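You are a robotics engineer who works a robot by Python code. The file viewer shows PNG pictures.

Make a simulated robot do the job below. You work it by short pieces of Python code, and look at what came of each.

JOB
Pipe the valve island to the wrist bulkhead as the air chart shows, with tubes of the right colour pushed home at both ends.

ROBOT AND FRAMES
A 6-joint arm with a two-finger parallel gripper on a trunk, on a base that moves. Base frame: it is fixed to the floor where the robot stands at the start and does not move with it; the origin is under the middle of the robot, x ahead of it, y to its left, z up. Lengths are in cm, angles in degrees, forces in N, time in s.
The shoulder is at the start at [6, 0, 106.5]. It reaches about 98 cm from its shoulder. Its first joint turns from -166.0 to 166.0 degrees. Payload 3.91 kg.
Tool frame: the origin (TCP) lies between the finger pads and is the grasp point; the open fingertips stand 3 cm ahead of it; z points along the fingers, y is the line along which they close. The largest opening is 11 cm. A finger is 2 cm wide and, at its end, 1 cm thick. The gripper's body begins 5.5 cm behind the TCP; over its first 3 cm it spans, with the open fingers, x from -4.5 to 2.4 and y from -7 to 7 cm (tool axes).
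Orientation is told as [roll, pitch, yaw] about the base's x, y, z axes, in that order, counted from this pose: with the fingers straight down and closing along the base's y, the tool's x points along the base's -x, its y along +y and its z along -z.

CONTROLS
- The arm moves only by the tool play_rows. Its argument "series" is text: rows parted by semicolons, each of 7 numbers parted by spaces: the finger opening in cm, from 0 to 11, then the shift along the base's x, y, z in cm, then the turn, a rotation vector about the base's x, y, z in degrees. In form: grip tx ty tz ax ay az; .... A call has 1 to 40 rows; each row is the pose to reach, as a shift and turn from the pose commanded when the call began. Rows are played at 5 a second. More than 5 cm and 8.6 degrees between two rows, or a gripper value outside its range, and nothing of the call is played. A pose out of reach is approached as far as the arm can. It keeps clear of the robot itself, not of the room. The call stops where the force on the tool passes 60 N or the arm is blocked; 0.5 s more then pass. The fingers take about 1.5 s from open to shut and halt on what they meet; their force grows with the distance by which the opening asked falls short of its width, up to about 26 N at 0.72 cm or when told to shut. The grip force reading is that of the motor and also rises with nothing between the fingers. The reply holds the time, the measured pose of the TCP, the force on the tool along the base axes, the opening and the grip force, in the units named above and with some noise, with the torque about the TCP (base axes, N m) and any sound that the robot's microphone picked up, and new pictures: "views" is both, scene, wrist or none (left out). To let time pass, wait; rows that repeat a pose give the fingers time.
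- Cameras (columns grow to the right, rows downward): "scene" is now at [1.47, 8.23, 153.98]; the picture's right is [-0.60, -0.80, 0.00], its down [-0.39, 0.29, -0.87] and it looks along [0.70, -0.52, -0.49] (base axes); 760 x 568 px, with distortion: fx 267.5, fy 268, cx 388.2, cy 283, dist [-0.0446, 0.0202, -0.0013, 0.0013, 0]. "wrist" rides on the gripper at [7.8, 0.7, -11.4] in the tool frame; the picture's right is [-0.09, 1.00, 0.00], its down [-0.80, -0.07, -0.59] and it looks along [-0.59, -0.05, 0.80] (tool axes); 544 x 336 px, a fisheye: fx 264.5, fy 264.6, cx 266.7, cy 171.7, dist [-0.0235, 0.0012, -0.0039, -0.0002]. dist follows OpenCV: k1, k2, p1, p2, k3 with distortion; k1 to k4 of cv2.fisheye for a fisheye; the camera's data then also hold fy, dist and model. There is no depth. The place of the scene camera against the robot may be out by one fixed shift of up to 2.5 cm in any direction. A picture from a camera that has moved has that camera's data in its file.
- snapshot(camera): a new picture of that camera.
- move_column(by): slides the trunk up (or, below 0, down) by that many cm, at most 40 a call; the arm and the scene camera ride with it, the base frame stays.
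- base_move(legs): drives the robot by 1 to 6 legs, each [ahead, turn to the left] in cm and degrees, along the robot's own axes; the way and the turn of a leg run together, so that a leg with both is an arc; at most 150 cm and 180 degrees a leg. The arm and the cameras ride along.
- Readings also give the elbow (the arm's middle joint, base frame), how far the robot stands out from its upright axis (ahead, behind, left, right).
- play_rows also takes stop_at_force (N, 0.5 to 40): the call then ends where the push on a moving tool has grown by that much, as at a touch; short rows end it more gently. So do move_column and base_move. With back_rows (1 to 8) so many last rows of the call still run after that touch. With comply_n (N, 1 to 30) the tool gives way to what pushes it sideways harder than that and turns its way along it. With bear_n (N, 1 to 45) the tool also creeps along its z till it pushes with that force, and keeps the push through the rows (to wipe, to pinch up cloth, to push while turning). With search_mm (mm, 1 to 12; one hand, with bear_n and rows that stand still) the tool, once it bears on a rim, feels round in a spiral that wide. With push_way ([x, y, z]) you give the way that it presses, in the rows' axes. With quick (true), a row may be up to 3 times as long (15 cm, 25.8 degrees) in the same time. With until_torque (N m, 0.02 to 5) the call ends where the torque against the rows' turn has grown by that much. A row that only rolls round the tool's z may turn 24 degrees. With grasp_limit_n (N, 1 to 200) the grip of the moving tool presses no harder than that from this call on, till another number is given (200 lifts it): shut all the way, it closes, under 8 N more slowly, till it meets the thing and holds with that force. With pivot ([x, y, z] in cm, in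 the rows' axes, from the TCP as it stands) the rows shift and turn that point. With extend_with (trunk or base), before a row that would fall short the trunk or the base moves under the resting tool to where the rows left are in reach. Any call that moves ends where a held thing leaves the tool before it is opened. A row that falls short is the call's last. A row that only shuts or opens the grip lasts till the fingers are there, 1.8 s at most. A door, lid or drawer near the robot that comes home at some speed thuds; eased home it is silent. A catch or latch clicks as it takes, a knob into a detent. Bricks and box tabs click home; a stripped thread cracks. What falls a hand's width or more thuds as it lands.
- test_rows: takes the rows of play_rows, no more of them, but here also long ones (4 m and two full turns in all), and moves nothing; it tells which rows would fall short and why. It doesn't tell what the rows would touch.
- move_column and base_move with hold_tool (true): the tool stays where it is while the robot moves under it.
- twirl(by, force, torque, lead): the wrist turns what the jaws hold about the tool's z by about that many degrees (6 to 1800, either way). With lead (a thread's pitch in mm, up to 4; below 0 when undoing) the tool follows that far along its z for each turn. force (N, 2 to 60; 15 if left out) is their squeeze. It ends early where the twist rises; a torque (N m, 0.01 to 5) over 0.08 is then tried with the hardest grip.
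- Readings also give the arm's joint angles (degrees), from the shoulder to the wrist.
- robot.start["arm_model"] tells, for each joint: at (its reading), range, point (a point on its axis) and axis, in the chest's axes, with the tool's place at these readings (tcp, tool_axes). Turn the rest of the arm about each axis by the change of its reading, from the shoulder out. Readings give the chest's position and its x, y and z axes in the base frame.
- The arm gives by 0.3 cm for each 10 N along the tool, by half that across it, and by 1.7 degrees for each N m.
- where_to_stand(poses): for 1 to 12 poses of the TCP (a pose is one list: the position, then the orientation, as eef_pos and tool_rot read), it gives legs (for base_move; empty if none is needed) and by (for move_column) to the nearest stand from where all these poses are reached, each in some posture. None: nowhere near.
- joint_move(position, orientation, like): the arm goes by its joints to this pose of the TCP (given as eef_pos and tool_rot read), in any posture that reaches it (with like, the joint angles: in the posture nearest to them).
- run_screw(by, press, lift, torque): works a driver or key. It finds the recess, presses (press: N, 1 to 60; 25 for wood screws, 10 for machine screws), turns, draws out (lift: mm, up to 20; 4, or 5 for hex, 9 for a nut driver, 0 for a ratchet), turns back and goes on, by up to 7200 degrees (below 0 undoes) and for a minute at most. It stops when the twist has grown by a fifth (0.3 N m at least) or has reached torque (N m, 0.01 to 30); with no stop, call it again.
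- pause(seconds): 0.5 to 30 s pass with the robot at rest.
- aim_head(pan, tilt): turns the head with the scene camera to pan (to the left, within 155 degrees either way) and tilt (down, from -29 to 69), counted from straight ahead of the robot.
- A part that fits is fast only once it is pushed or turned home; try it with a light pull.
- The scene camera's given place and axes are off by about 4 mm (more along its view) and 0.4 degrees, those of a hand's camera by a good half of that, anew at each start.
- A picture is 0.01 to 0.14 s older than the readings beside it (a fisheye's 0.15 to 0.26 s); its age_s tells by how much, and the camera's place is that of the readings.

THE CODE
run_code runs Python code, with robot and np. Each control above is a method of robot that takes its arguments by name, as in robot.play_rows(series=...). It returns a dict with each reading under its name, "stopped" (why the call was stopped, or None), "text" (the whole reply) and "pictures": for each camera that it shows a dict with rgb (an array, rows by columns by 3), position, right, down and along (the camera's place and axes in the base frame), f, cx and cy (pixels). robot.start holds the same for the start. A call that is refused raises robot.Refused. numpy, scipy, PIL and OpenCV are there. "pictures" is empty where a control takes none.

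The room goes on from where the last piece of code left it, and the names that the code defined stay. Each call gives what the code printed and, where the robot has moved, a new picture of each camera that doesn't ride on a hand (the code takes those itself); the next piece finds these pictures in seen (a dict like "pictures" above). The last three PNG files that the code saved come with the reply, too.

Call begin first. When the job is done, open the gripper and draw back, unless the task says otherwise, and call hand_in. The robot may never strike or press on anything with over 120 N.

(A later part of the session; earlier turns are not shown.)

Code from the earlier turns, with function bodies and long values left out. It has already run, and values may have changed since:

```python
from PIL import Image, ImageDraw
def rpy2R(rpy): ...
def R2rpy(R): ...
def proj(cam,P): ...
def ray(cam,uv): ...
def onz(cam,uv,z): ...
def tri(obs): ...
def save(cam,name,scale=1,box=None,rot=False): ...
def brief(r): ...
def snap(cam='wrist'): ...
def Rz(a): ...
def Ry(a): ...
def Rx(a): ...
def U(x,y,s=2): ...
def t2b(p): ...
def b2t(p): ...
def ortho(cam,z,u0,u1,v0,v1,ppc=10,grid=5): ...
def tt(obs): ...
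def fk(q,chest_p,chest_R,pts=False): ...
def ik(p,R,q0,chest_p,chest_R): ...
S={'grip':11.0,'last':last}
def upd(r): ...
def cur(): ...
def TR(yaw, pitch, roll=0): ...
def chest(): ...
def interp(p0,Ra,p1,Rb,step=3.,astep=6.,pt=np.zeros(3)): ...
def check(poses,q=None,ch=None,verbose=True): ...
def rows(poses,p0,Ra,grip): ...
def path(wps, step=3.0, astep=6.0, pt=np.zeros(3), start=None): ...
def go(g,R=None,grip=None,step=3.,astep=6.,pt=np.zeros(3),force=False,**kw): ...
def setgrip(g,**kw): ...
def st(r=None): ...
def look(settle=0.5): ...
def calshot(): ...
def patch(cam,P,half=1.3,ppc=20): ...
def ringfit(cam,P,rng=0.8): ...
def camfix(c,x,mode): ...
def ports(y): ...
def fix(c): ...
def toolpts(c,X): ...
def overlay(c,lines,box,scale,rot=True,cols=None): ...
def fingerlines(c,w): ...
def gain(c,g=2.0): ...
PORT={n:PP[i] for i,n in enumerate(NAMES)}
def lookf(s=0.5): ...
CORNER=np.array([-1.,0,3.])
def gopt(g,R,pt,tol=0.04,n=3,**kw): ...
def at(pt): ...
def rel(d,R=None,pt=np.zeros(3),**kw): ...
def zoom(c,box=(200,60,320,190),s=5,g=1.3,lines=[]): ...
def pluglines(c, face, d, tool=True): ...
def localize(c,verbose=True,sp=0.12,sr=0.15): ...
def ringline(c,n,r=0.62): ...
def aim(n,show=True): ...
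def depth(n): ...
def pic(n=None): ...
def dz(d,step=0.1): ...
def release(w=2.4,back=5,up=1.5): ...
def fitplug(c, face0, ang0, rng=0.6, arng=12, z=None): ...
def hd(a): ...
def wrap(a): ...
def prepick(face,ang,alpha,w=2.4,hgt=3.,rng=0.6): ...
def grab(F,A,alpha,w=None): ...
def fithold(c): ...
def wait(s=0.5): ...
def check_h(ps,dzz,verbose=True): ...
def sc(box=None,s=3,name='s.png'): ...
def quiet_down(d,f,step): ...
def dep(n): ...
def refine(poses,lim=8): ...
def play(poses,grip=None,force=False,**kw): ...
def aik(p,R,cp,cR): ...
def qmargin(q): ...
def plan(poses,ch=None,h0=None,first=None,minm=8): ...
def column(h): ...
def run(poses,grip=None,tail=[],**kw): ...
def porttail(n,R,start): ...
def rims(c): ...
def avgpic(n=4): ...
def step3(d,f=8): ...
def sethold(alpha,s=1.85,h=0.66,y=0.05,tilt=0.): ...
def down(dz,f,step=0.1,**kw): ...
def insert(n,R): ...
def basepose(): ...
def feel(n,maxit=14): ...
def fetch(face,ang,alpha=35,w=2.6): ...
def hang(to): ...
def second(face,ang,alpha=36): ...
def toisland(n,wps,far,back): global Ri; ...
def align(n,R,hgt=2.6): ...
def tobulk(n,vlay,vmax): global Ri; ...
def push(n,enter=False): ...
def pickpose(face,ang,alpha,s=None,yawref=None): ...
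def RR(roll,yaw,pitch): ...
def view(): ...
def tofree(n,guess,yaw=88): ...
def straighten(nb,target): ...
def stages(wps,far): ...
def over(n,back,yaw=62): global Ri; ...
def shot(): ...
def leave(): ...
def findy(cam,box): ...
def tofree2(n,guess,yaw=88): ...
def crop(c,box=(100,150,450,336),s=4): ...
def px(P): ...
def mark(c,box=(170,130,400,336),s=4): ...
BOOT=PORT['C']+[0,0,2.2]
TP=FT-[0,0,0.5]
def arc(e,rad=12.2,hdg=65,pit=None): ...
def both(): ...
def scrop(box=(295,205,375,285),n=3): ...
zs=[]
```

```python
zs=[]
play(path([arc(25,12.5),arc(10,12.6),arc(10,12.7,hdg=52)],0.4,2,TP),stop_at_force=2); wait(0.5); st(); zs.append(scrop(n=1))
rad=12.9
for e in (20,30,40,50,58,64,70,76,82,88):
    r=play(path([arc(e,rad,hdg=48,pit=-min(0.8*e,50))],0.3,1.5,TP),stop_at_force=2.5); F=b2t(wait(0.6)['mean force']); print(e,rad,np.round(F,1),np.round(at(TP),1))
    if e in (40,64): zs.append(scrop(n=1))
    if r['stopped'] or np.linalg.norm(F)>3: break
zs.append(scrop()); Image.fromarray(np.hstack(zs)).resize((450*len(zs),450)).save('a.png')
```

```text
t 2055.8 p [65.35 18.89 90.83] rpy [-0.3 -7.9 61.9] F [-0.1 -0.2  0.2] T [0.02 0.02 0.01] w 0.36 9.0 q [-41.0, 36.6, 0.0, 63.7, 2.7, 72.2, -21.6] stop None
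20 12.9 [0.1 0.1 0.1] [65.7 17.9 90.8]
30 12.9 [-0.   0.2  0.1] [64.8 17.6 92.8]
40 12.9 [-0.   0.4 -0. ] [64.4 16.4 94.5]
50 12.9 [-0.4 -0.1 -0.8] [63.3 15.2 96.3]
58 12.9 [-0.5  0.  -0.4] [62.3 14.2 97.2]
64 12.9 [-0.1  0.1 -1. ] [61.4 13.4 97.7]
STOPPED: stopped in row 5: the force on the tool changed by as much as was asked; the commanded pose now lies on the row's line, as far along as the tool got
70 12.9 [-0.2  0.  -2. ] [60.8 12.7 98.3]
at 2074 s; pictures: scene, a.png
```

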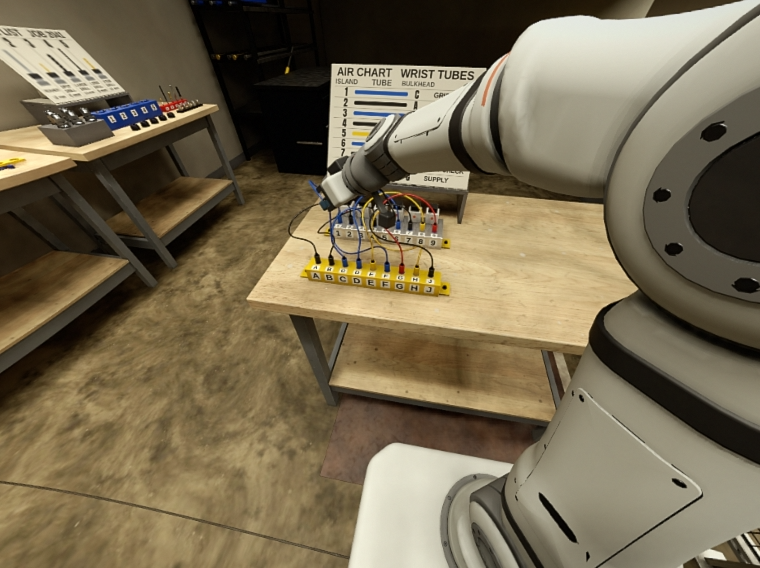

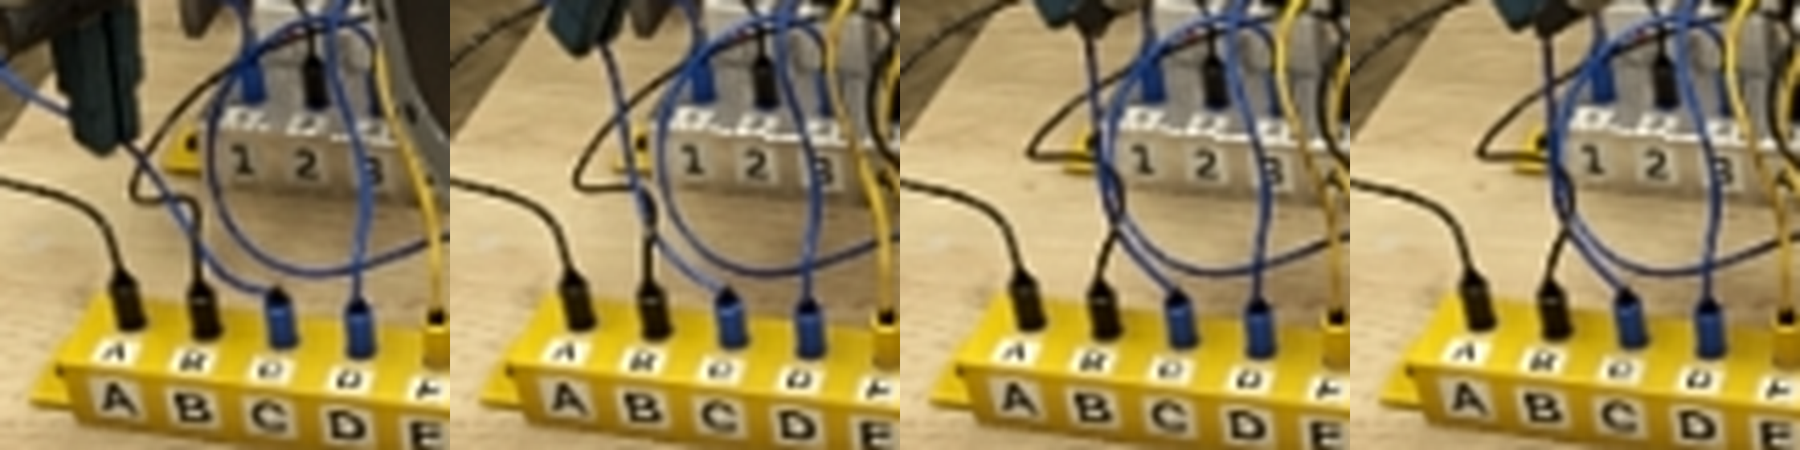

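```python
zs=[]
for e,rad in ((74,12.85),(78,12.85),(82,12.85),(86,12.85),(90,12.85),(94,12.85)):
    r=play(path([arc(e,rad,hdg=48,pit=-52)],0.15,1.5,TP),stop_at_force=2.0); F=b2t(wait(0.8)['mean force']); print(e,rad,np.round(F,1),np.round(at(TP),1))
    if e in (78,86): zs.append(scrop((300,200,380,280),n=1))
    if np.linalg.norm(F)>3.8: break
zs.append(scrop((300,200,380,280))); Image.fromarray(np.hstack(zs)).save('a.png'); st()
```

```text
STOPPED: stopped in row 3: the force on the tool changed by as much as was asked; the commanded pose now lies on the row's line, as far along as the tool got
74 12.85 [-0.7  0.1 -3. ] [60.5 12.5 98.3]
STOPPED: stopped in row 5: the force on the tool changed by as much as was asked; the commanded pose now lies on the row's line, as far along as the tool got
78 12.85 [-0.5 -0.2 -3.2] [60.4 12.3 98.5]
STOPPED: stopped in row 3: the force on the tool changed by as much as was asked; the commanded pose now lies on the row's line, as far along as the tool got
82 12.85 [-0.6  0.1 -4. ] [60.3 12.2 98.4]
t 2079.8 p [59.43 10.51 99.96] rpy [  0.  -50.9  61.9] F [-0.6  0.1 -4. ] T [-0.08  0.02  0.03] w 0.36 8.9 q [-31.0, 4.6, 0.0, 108.1, 50.9, 31.0, -67.3] stop None
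at 2080 s; pictures: scene, a.png
```

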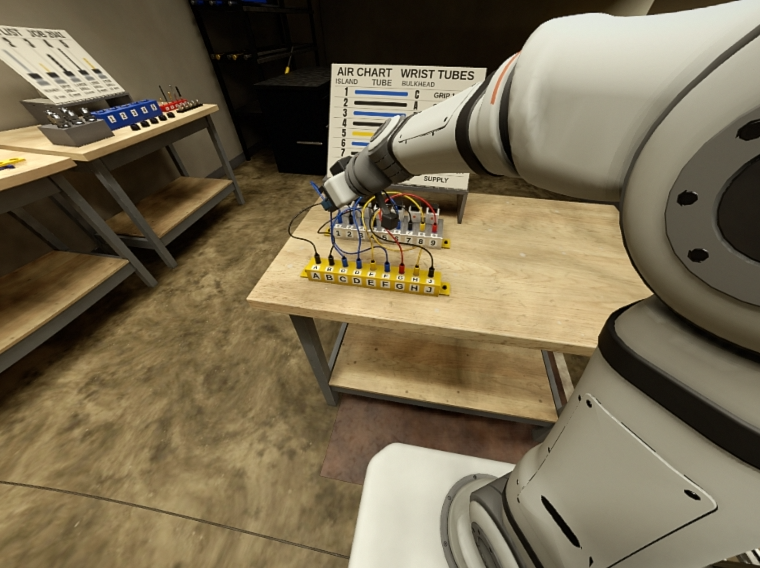

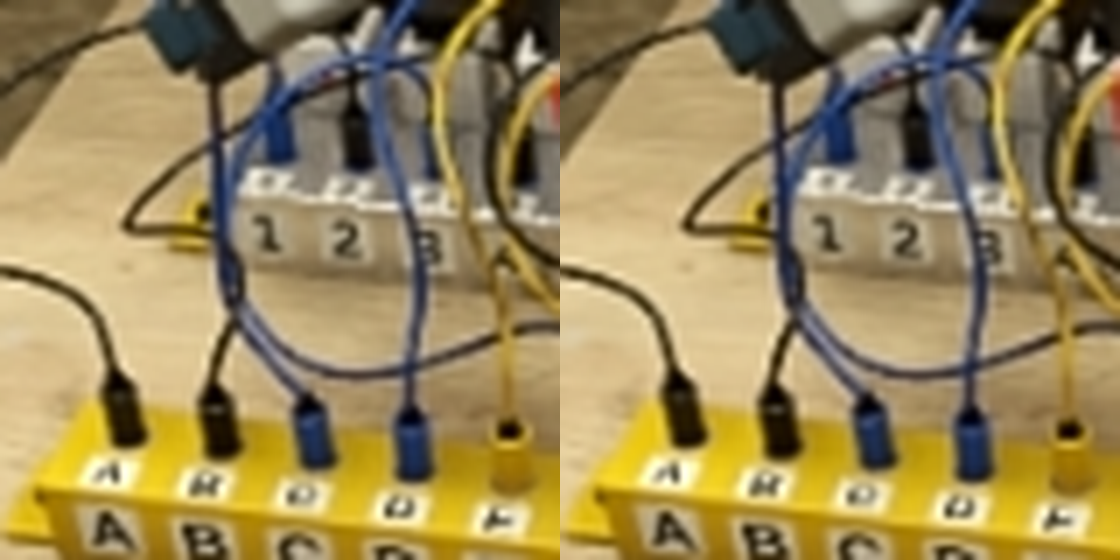

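```python
zs=[]
play(path([arc(62,12.5,hdg=50,pit=-48),arc(45,12.2,hdg=58)],0.3,1.5,TP)); wait(1); st(); zs.append(scrop())
play(path([arc(20,12.2),arc(0,12.2)],0.4,2,TP),stop_at_force=3); wait(1); st(); zs.append(scrop())
Image.fromarray(np.hstack(zs)).save('a.png')
```

```text
t 2085.5 p [61.44 15.22 97.17] rpy [  0.  -36.2  61.9] F [-0.1  0.2  0. ] T [-0.01 -0.   -0.05] w 0.36 9.8 q [-36.6, 15.0, 0.0, 93.5, 23.1, 40.3, -39.0] stop None
t 2092.2 p [63.02 19.93 88.79] rpy [ 0.3 -0.1 62. ] F [0.2 0.  0.3] T [ 0.    0.   -0.03] w 0.36 9.3 q [-43.8, 40.3, 0.0, 60.2, 0.2, 79.6, -18.4] stop None
at 2092 s; pictures: scene, a.png
```

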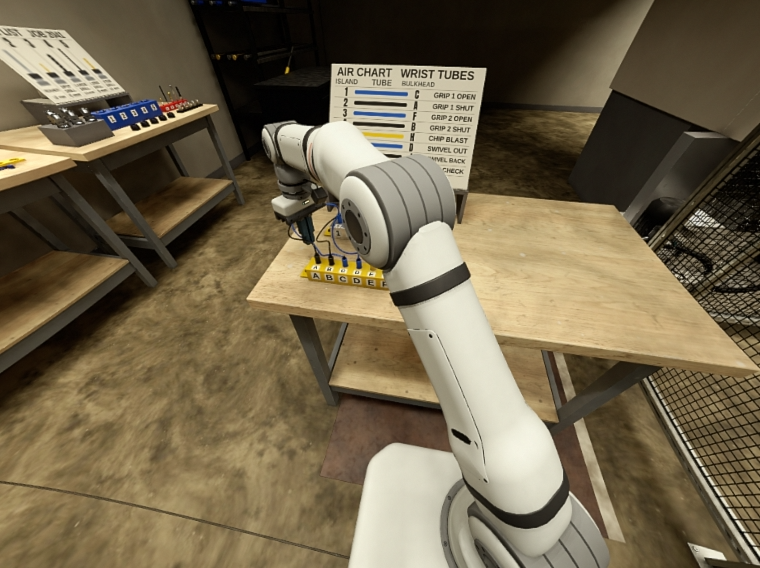

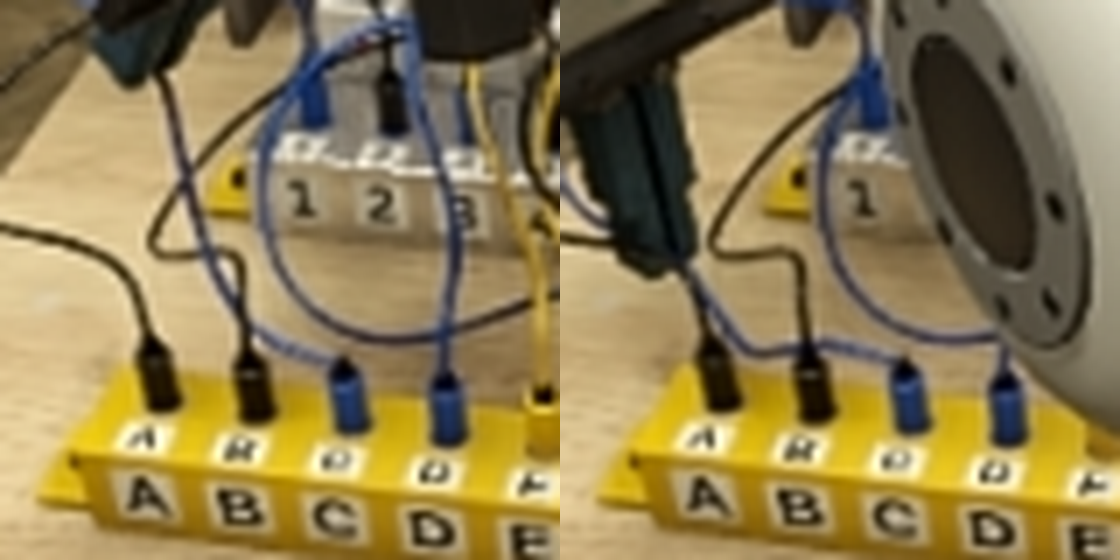

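```python
c=avgpic(2); save(c,'b.png',2,rot=True); sc((260,180,380,290))
```

```text
at 2093 s; pictures: scene, b.png, s.png
```

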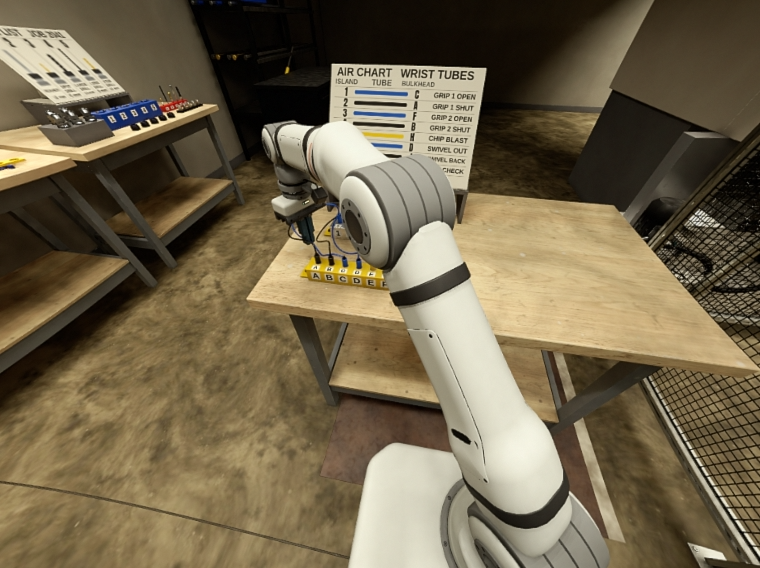

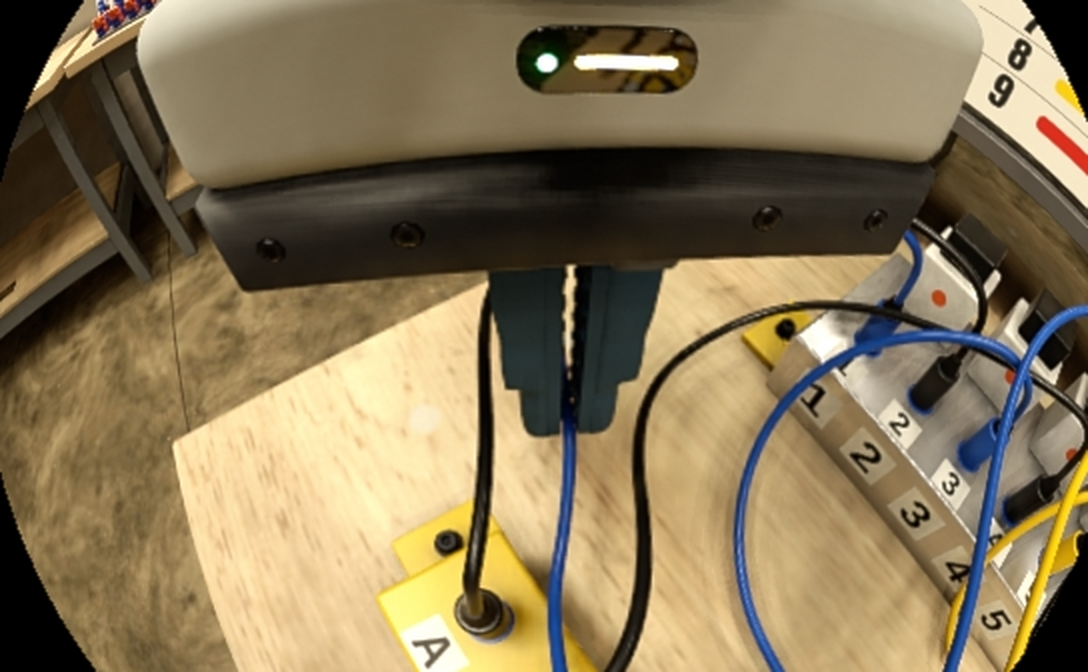

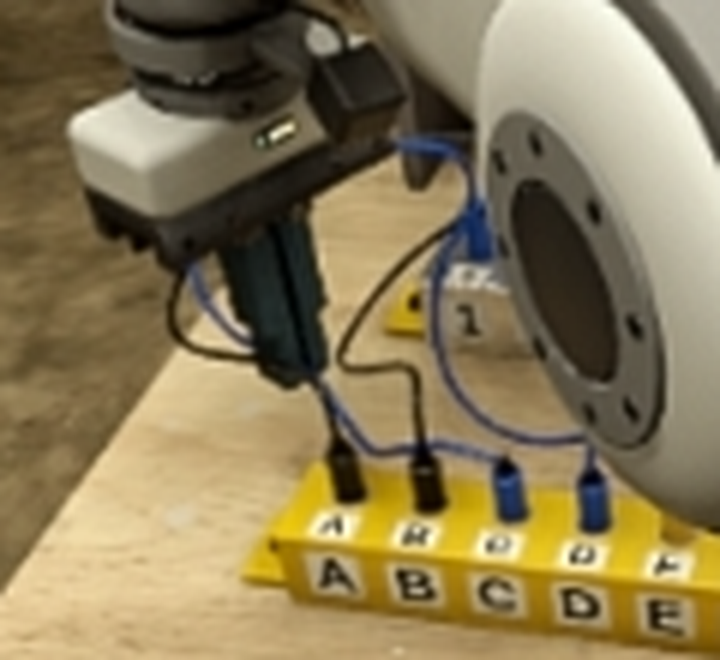

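```python
play(path([arc(-3,13.1)],0.15,2,TP),stop_at_force=1.5); wait(1); st(); z1=scrop()
play(path([arc(-15,12.9)],0.3,2,TP),stop_at_force=2); wait(0.5); st()
setgrip(1.3); wait(1); z2=scrop()
r=rel([0,0,12],step=0.6,stop_at_force=2); wait(1); st(); z3=scrop()
Image.fromarray(np.hstack([z1,z2,z3])).save('a.png'); c=lookf(); save(c,'b.png',2,rot=True)
```

```text
t 2096.0 p [63.2  21.03 88.03] rpy [ 0.3  0.  62. ] F [-0.5 -0.8  0.5] T [-0.03 -0.    0.  ] w 0.36 8.9 q [-44.4, 42.2, 0.0, 58.0, 0.2, 80.0, -17.9] stop None
t 2098.6 p [62.89 20.36 85.44] rpy [-0.4  0.3 62.1] F [-0.4 -0.2  0.2] T [ 0.   -0.01 -0.02] w 0.36 9.5 q [-44.3, 41.4, 0.0, 63.3, -0.6, 75.3, -17.7] stop None
t 2106.6 p [63.01 20.46 97.45] rpy [-0.4  0.3 62.1] F [ 0.  -0.1 -0.1] T [ 0.    0.   -0.02] w 1.36 0.1 q [-44.3, 41.7, 0.0, 44.1, -0.5, 94.2, -17.9] stop None
at 2107 s; pictures: scene, a.png, b.png
```

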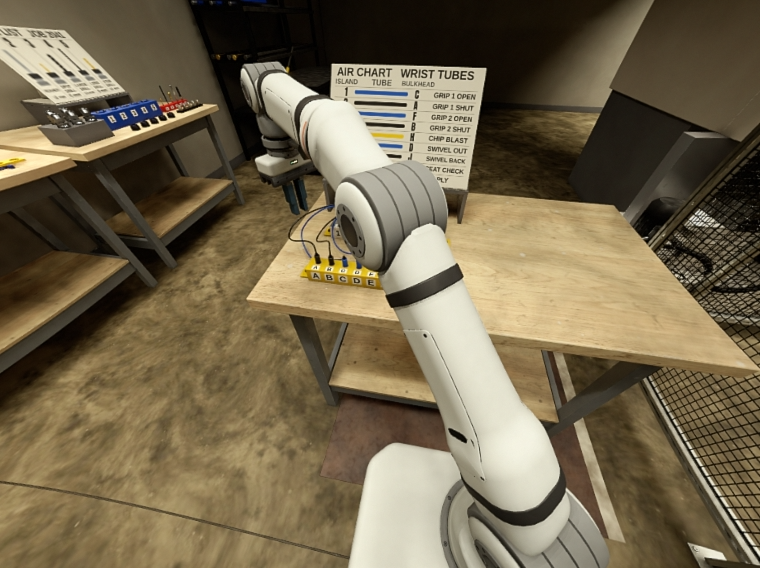

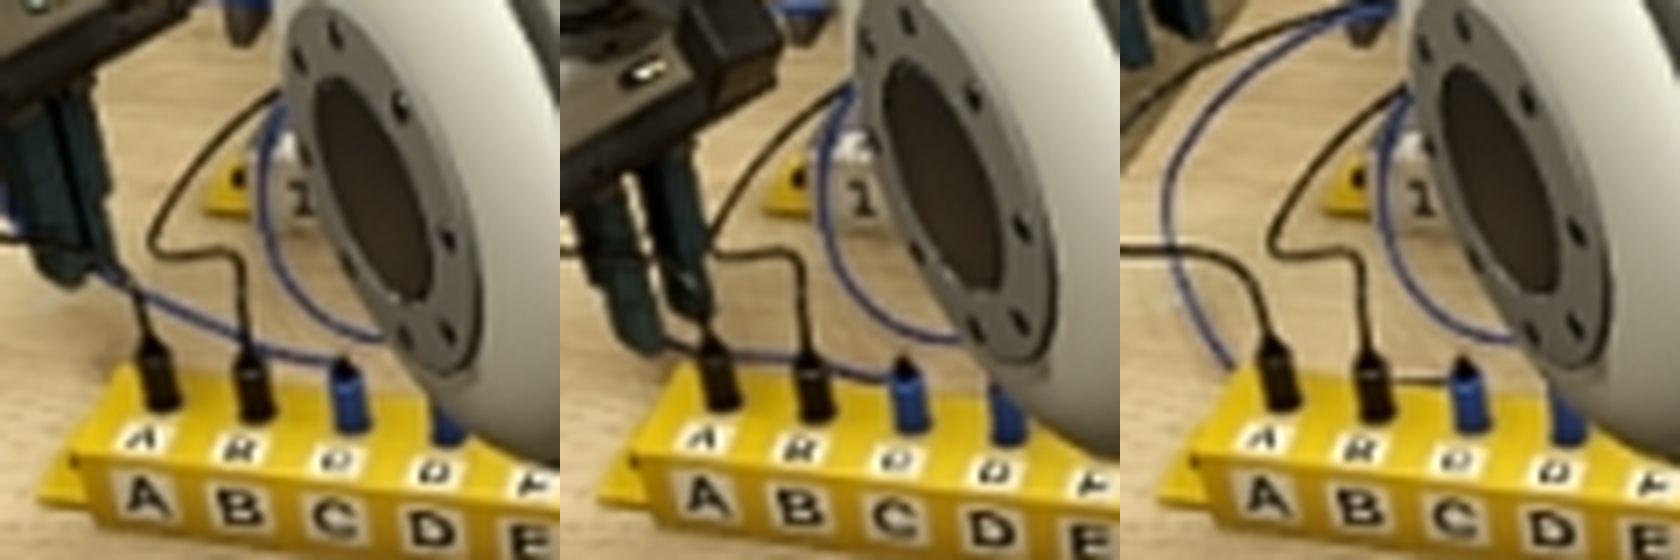

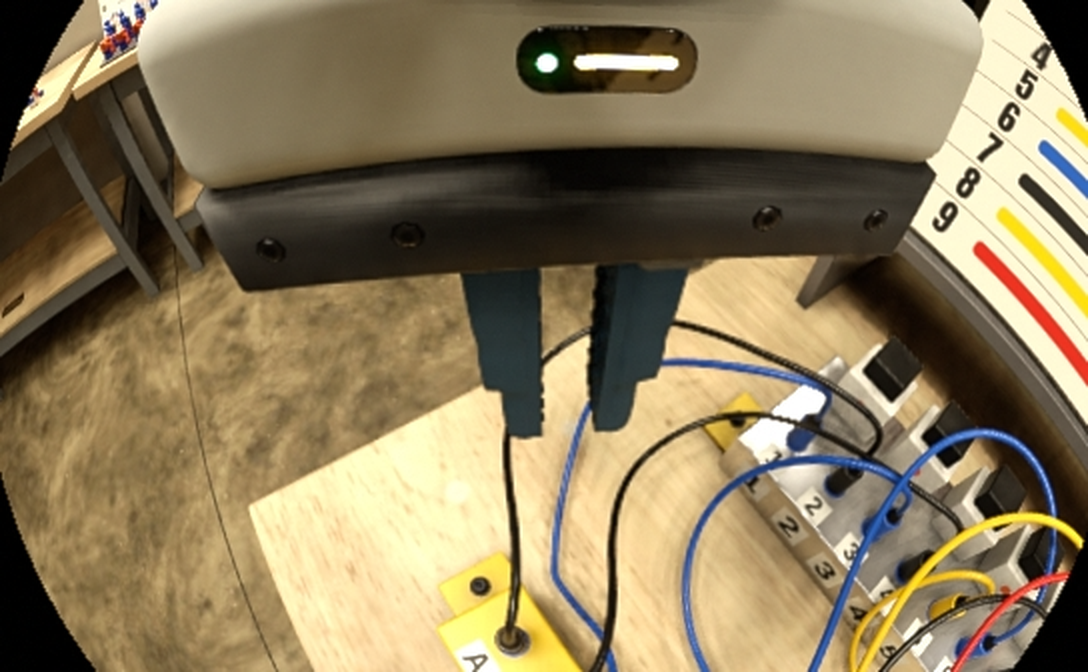

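```python
V=[]
run(path([([61,16,101],TR(20,0)),([61,13,97.5],TR(0,10))],2,5,CORNER),grip=11); wait(0.5); V.append(avgpic(3))
run(path([([54,13,100],TR(0,-20)),([53.5,12,91],TR(0,-50))],2,5,CORNER),grip=11); wait(0.5); V.append(avgpic(3))
run(path([([54,13,100],TR(0,-20))],2,5,CORNER),grip=11); wait(0.5); V.append(avgpic(3))
for c,n in zip(V,['a.png','b.png','c.png']): Image.fromarray(crop(c,(120,130,440,336),4)).save(n)
```

```text
plan [84] cost 1.1 margin 15
plan [84] cost 0.0 margin 21
plan [84] cost 0.0 margin 34
at 2119 s; pictures: scene, a.png, b.png, c.png
```

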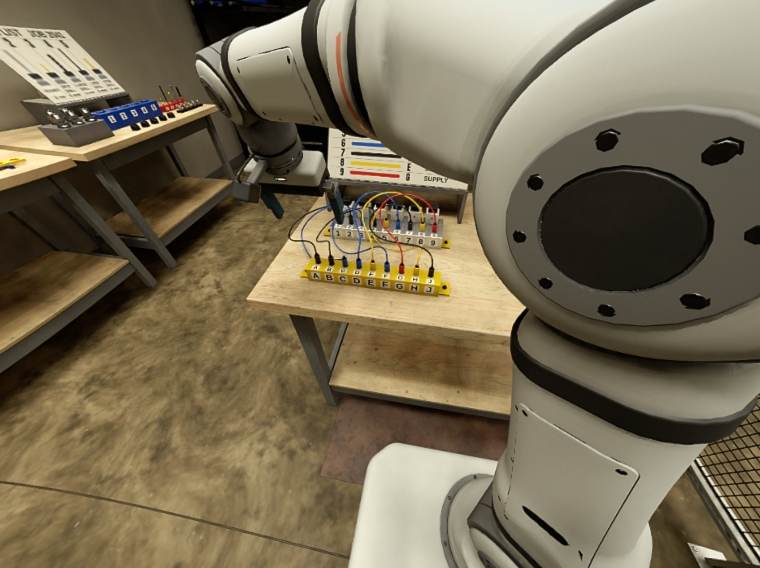

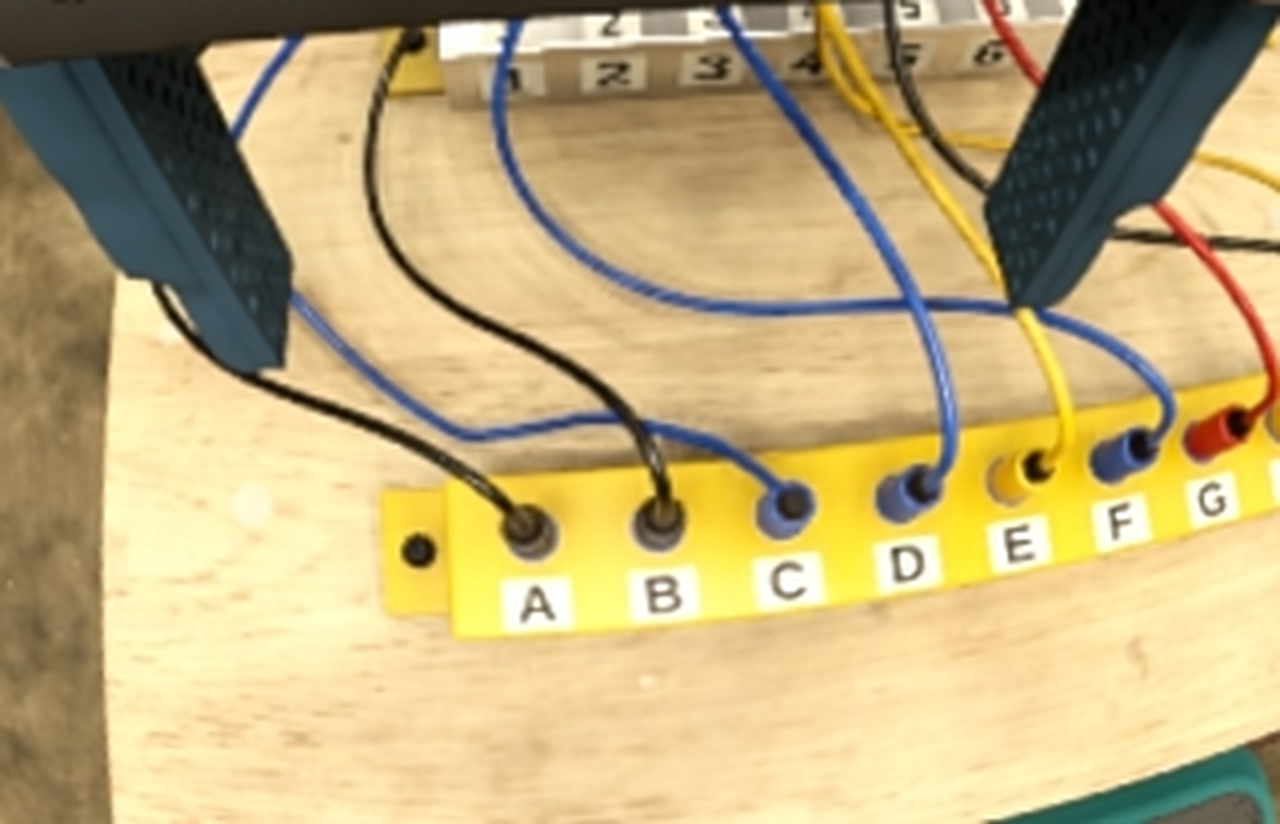

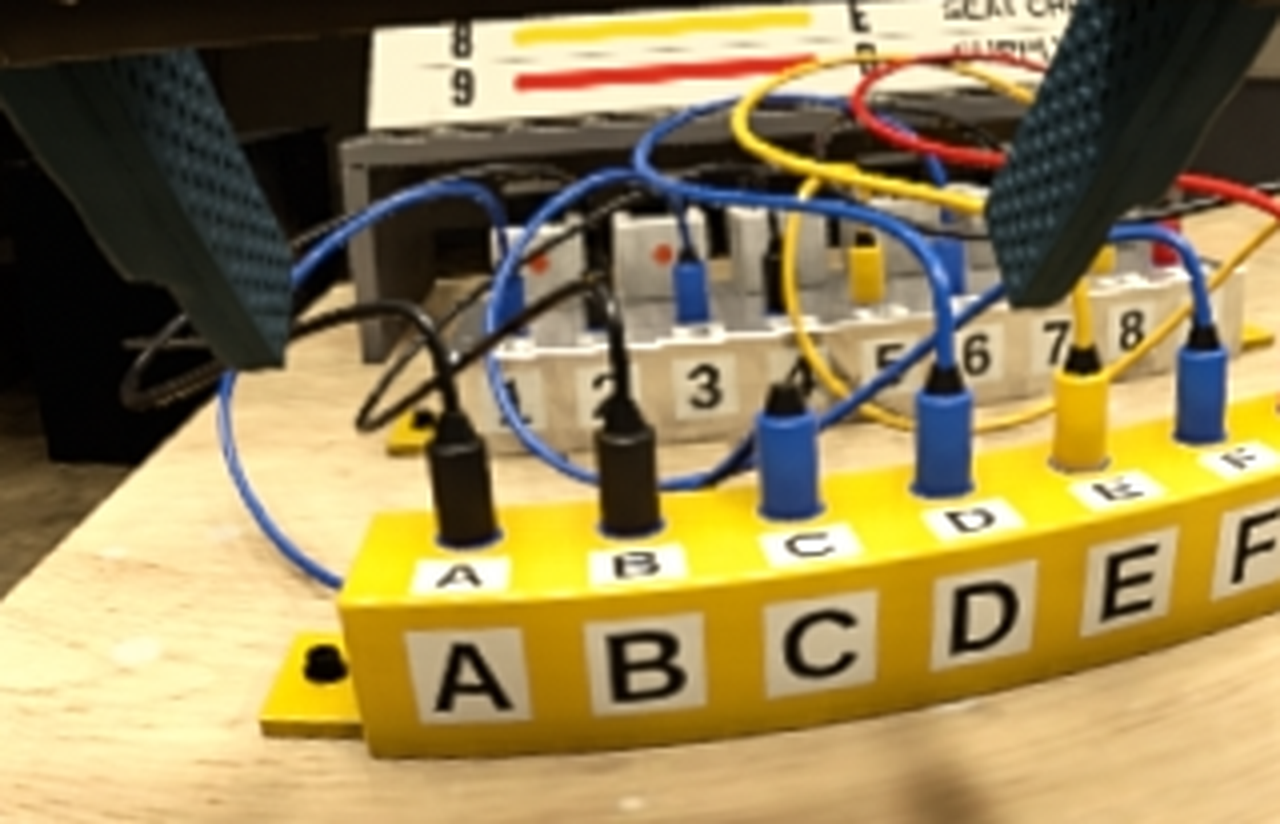

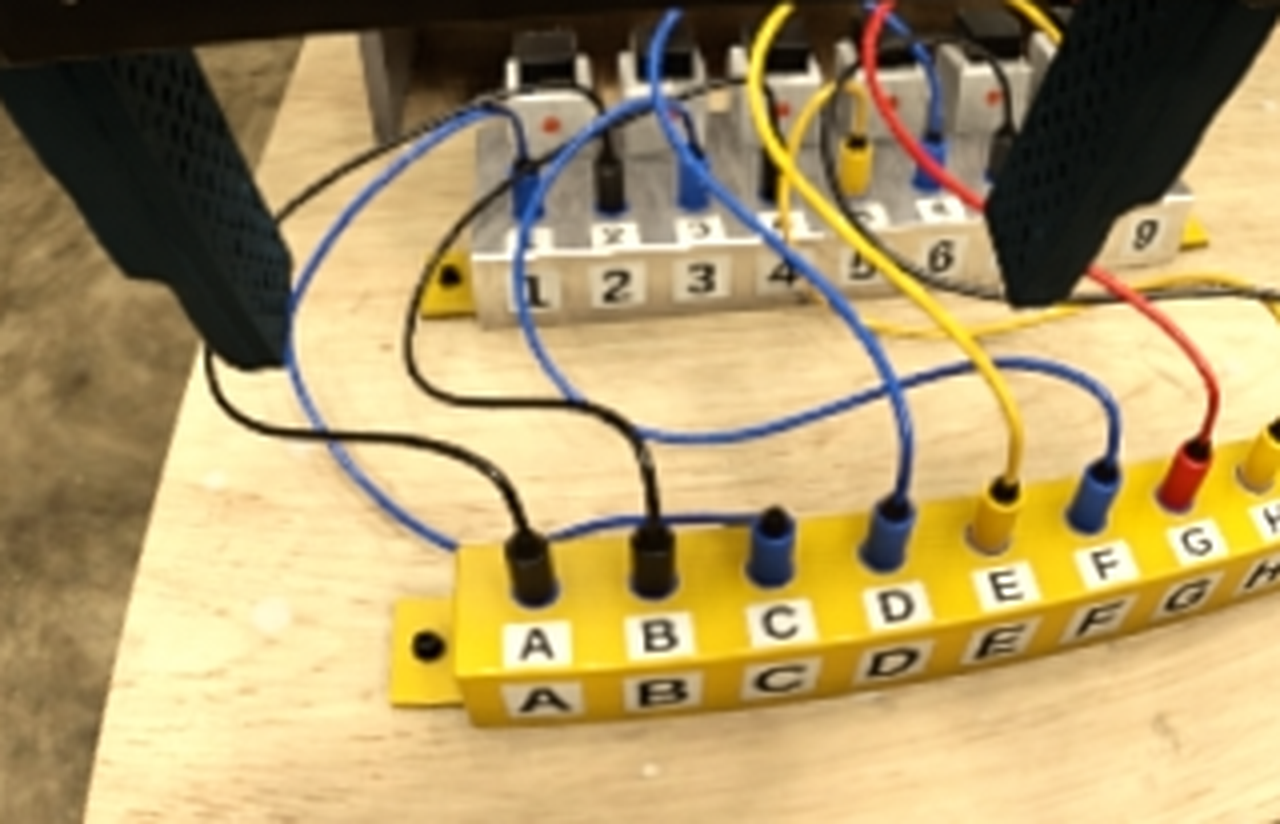

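```python
def overlay(c,names,s=6,half=14):
    tiles=[]
    for n in names:
        uv=proj(c,t2b(PORT[n]+[0,0,1.1]))[0]; x,y=543-uv[0],335-uv[1]; box=(int(x-half),int(y-half*1.3),int(x+half),int(y+half*1.3))
        im=Image.fromarray(c['rgb']).rotate(180).crop(box).resize(((box[2]-box[0])*s,(box[3]-box[1])*s),Image.BICUBIC); d=ImageDraw.Draw(im)
        for h in (0,2.2):
            ang=np.linspace(0,2*np.pi,25); q=proj(c,t2b(PORT[n]+np.c_[0.6*np.cos(ang),0.6*np.sin(ang),0*ang+h]))
            d.line([((543.5-a-box[0])*s,(335.5-b-box[1])*s) for a,b in q],fill=(255,0,255))
        d.text((3,3),n,fill=(0,255,0)); tiles.append(np.array(im.resize((190,250))))
    return tiles
Tb=[];Ti=[]
for v,nb,ni in ((12.5,'ABC','123'),(2.4,'DEF','456'),(-7.8,'GHJ','789')):
    run(path([([54,v,97],TR(0,-32))],2,5,CORNER),grip=11); wait(0.6); c=avgpic(3); Tb+=overlay(c,nb,6,20)
    run(path([([60,v,99],TR(0,-35))],2,5,CORNER),grip=11); wait(0.6); c=avgpic(3); Ti+=overlay(c,ni,7,15)
Image.fromarray(np.vstack([np.hstack(Ti),np.hstack(Tb)])).save('a.png')
```

```text
plan [84] cost 0.0 margin 48
plan [84] cost 0.0 margin 50
plan [84] cost 0.0 margin 35
plan [84] cost 0.0 margin 37
plan [84] cost 0.0 margin 26
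plan [84] cost 0.0 margin 28
at 2133 s; pictures: scene, a.png
```

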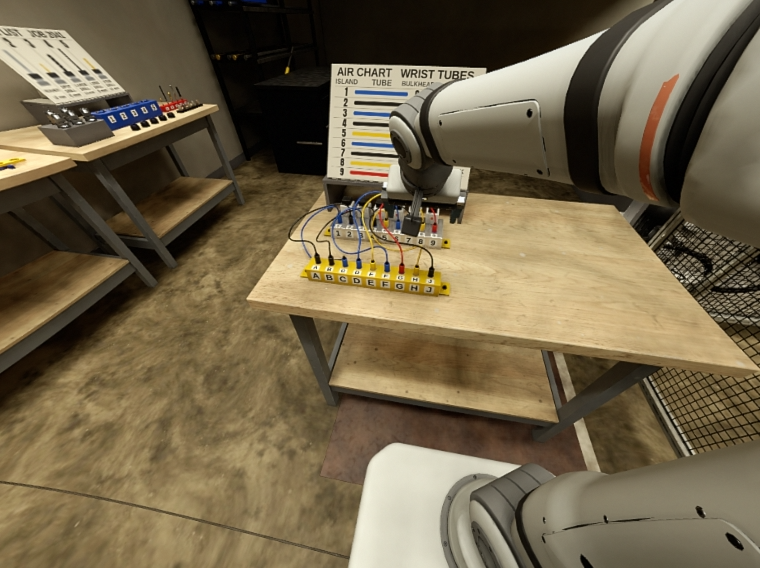

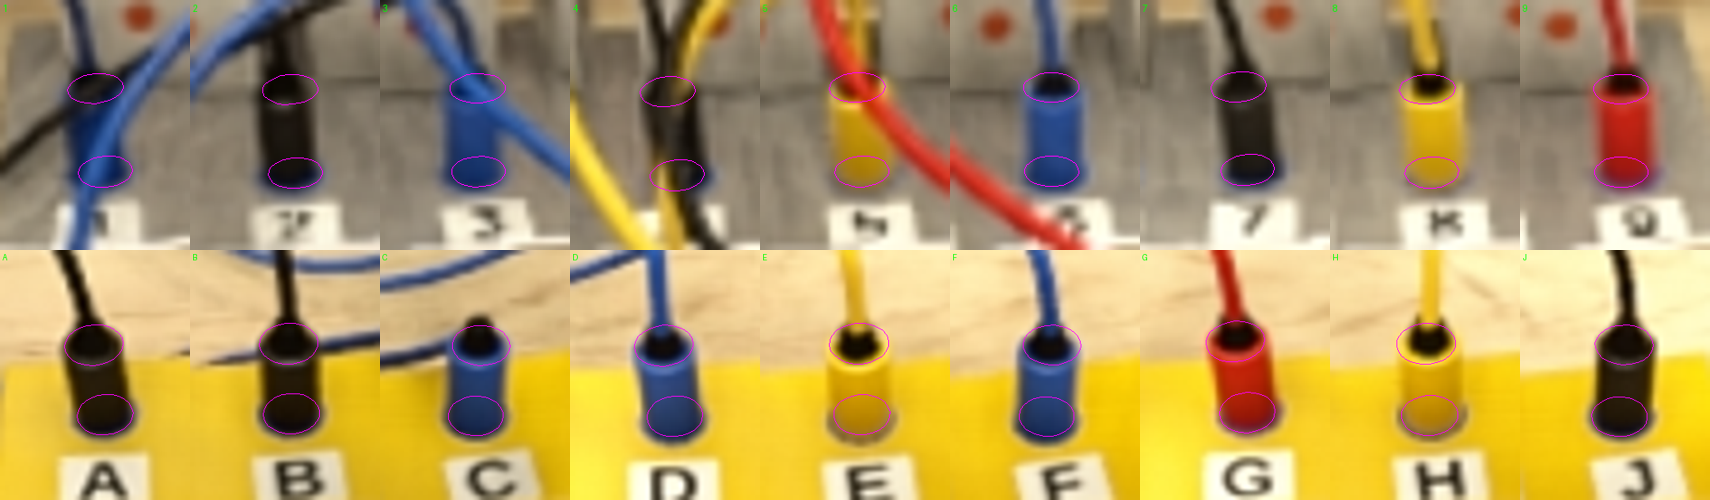

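```python
run(path([([56,-10,108],TR(0,-20)),([52,-40,112],TR(0,0))],2.5,5,CORNER),grip=11); wait(3); st()
ims=[snap('scene')['rgb'].astype(float) for i in range(4)]; im=Image.fromarray(np.mean(ims,0).astype(np.uint8)); uv=proj(snap('scene'),t2b([[100,30,135],[100,-25,135],[46,35,80],[46,-25,80]]))
box=(int(uv[:,0].min()),max(0,int(uv[:,1].min())),int(uv[:,0].max()),int(uv[:,1].max())); im.crop(box).resize(((box[2]-box[0])*4,(box[3]-box[1])*4),Image.LANCZOS).save('s.png')
```

```text
plan [84] cost 0.4 margin 13
t 2140.5 p [ 50.95 -39.87 114.95] rpy [ 0.2 -0.1  0.1] F [ 0.1  0.1 -0. ] T [-0.01  0.03  0.01] w 11.01 0.0 q [22.3, -1.4, 0.0, 79.9, 0.3, 101.6, -22.4] stop None
at 2140 s; pictures: scene, s.png
```

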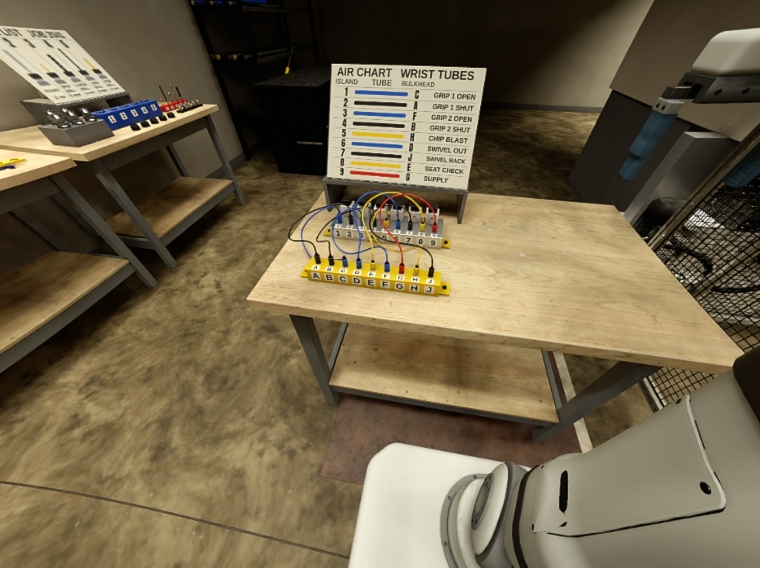

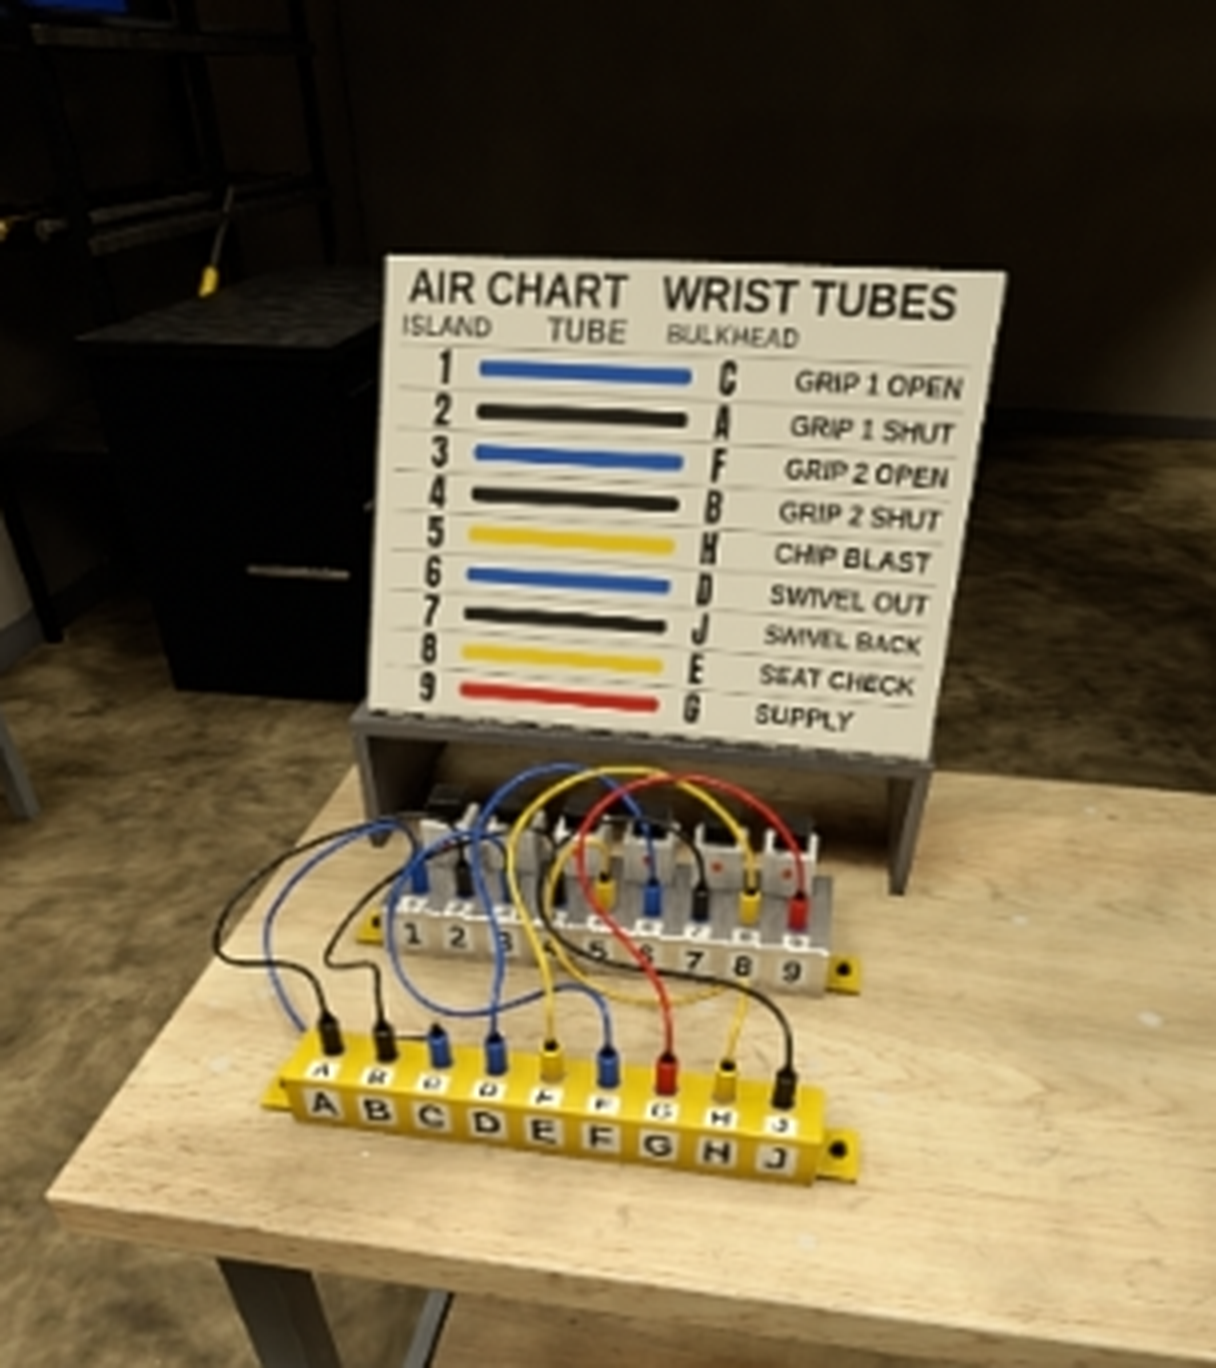

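Request:
hand_in()

```text
Handed in.
```

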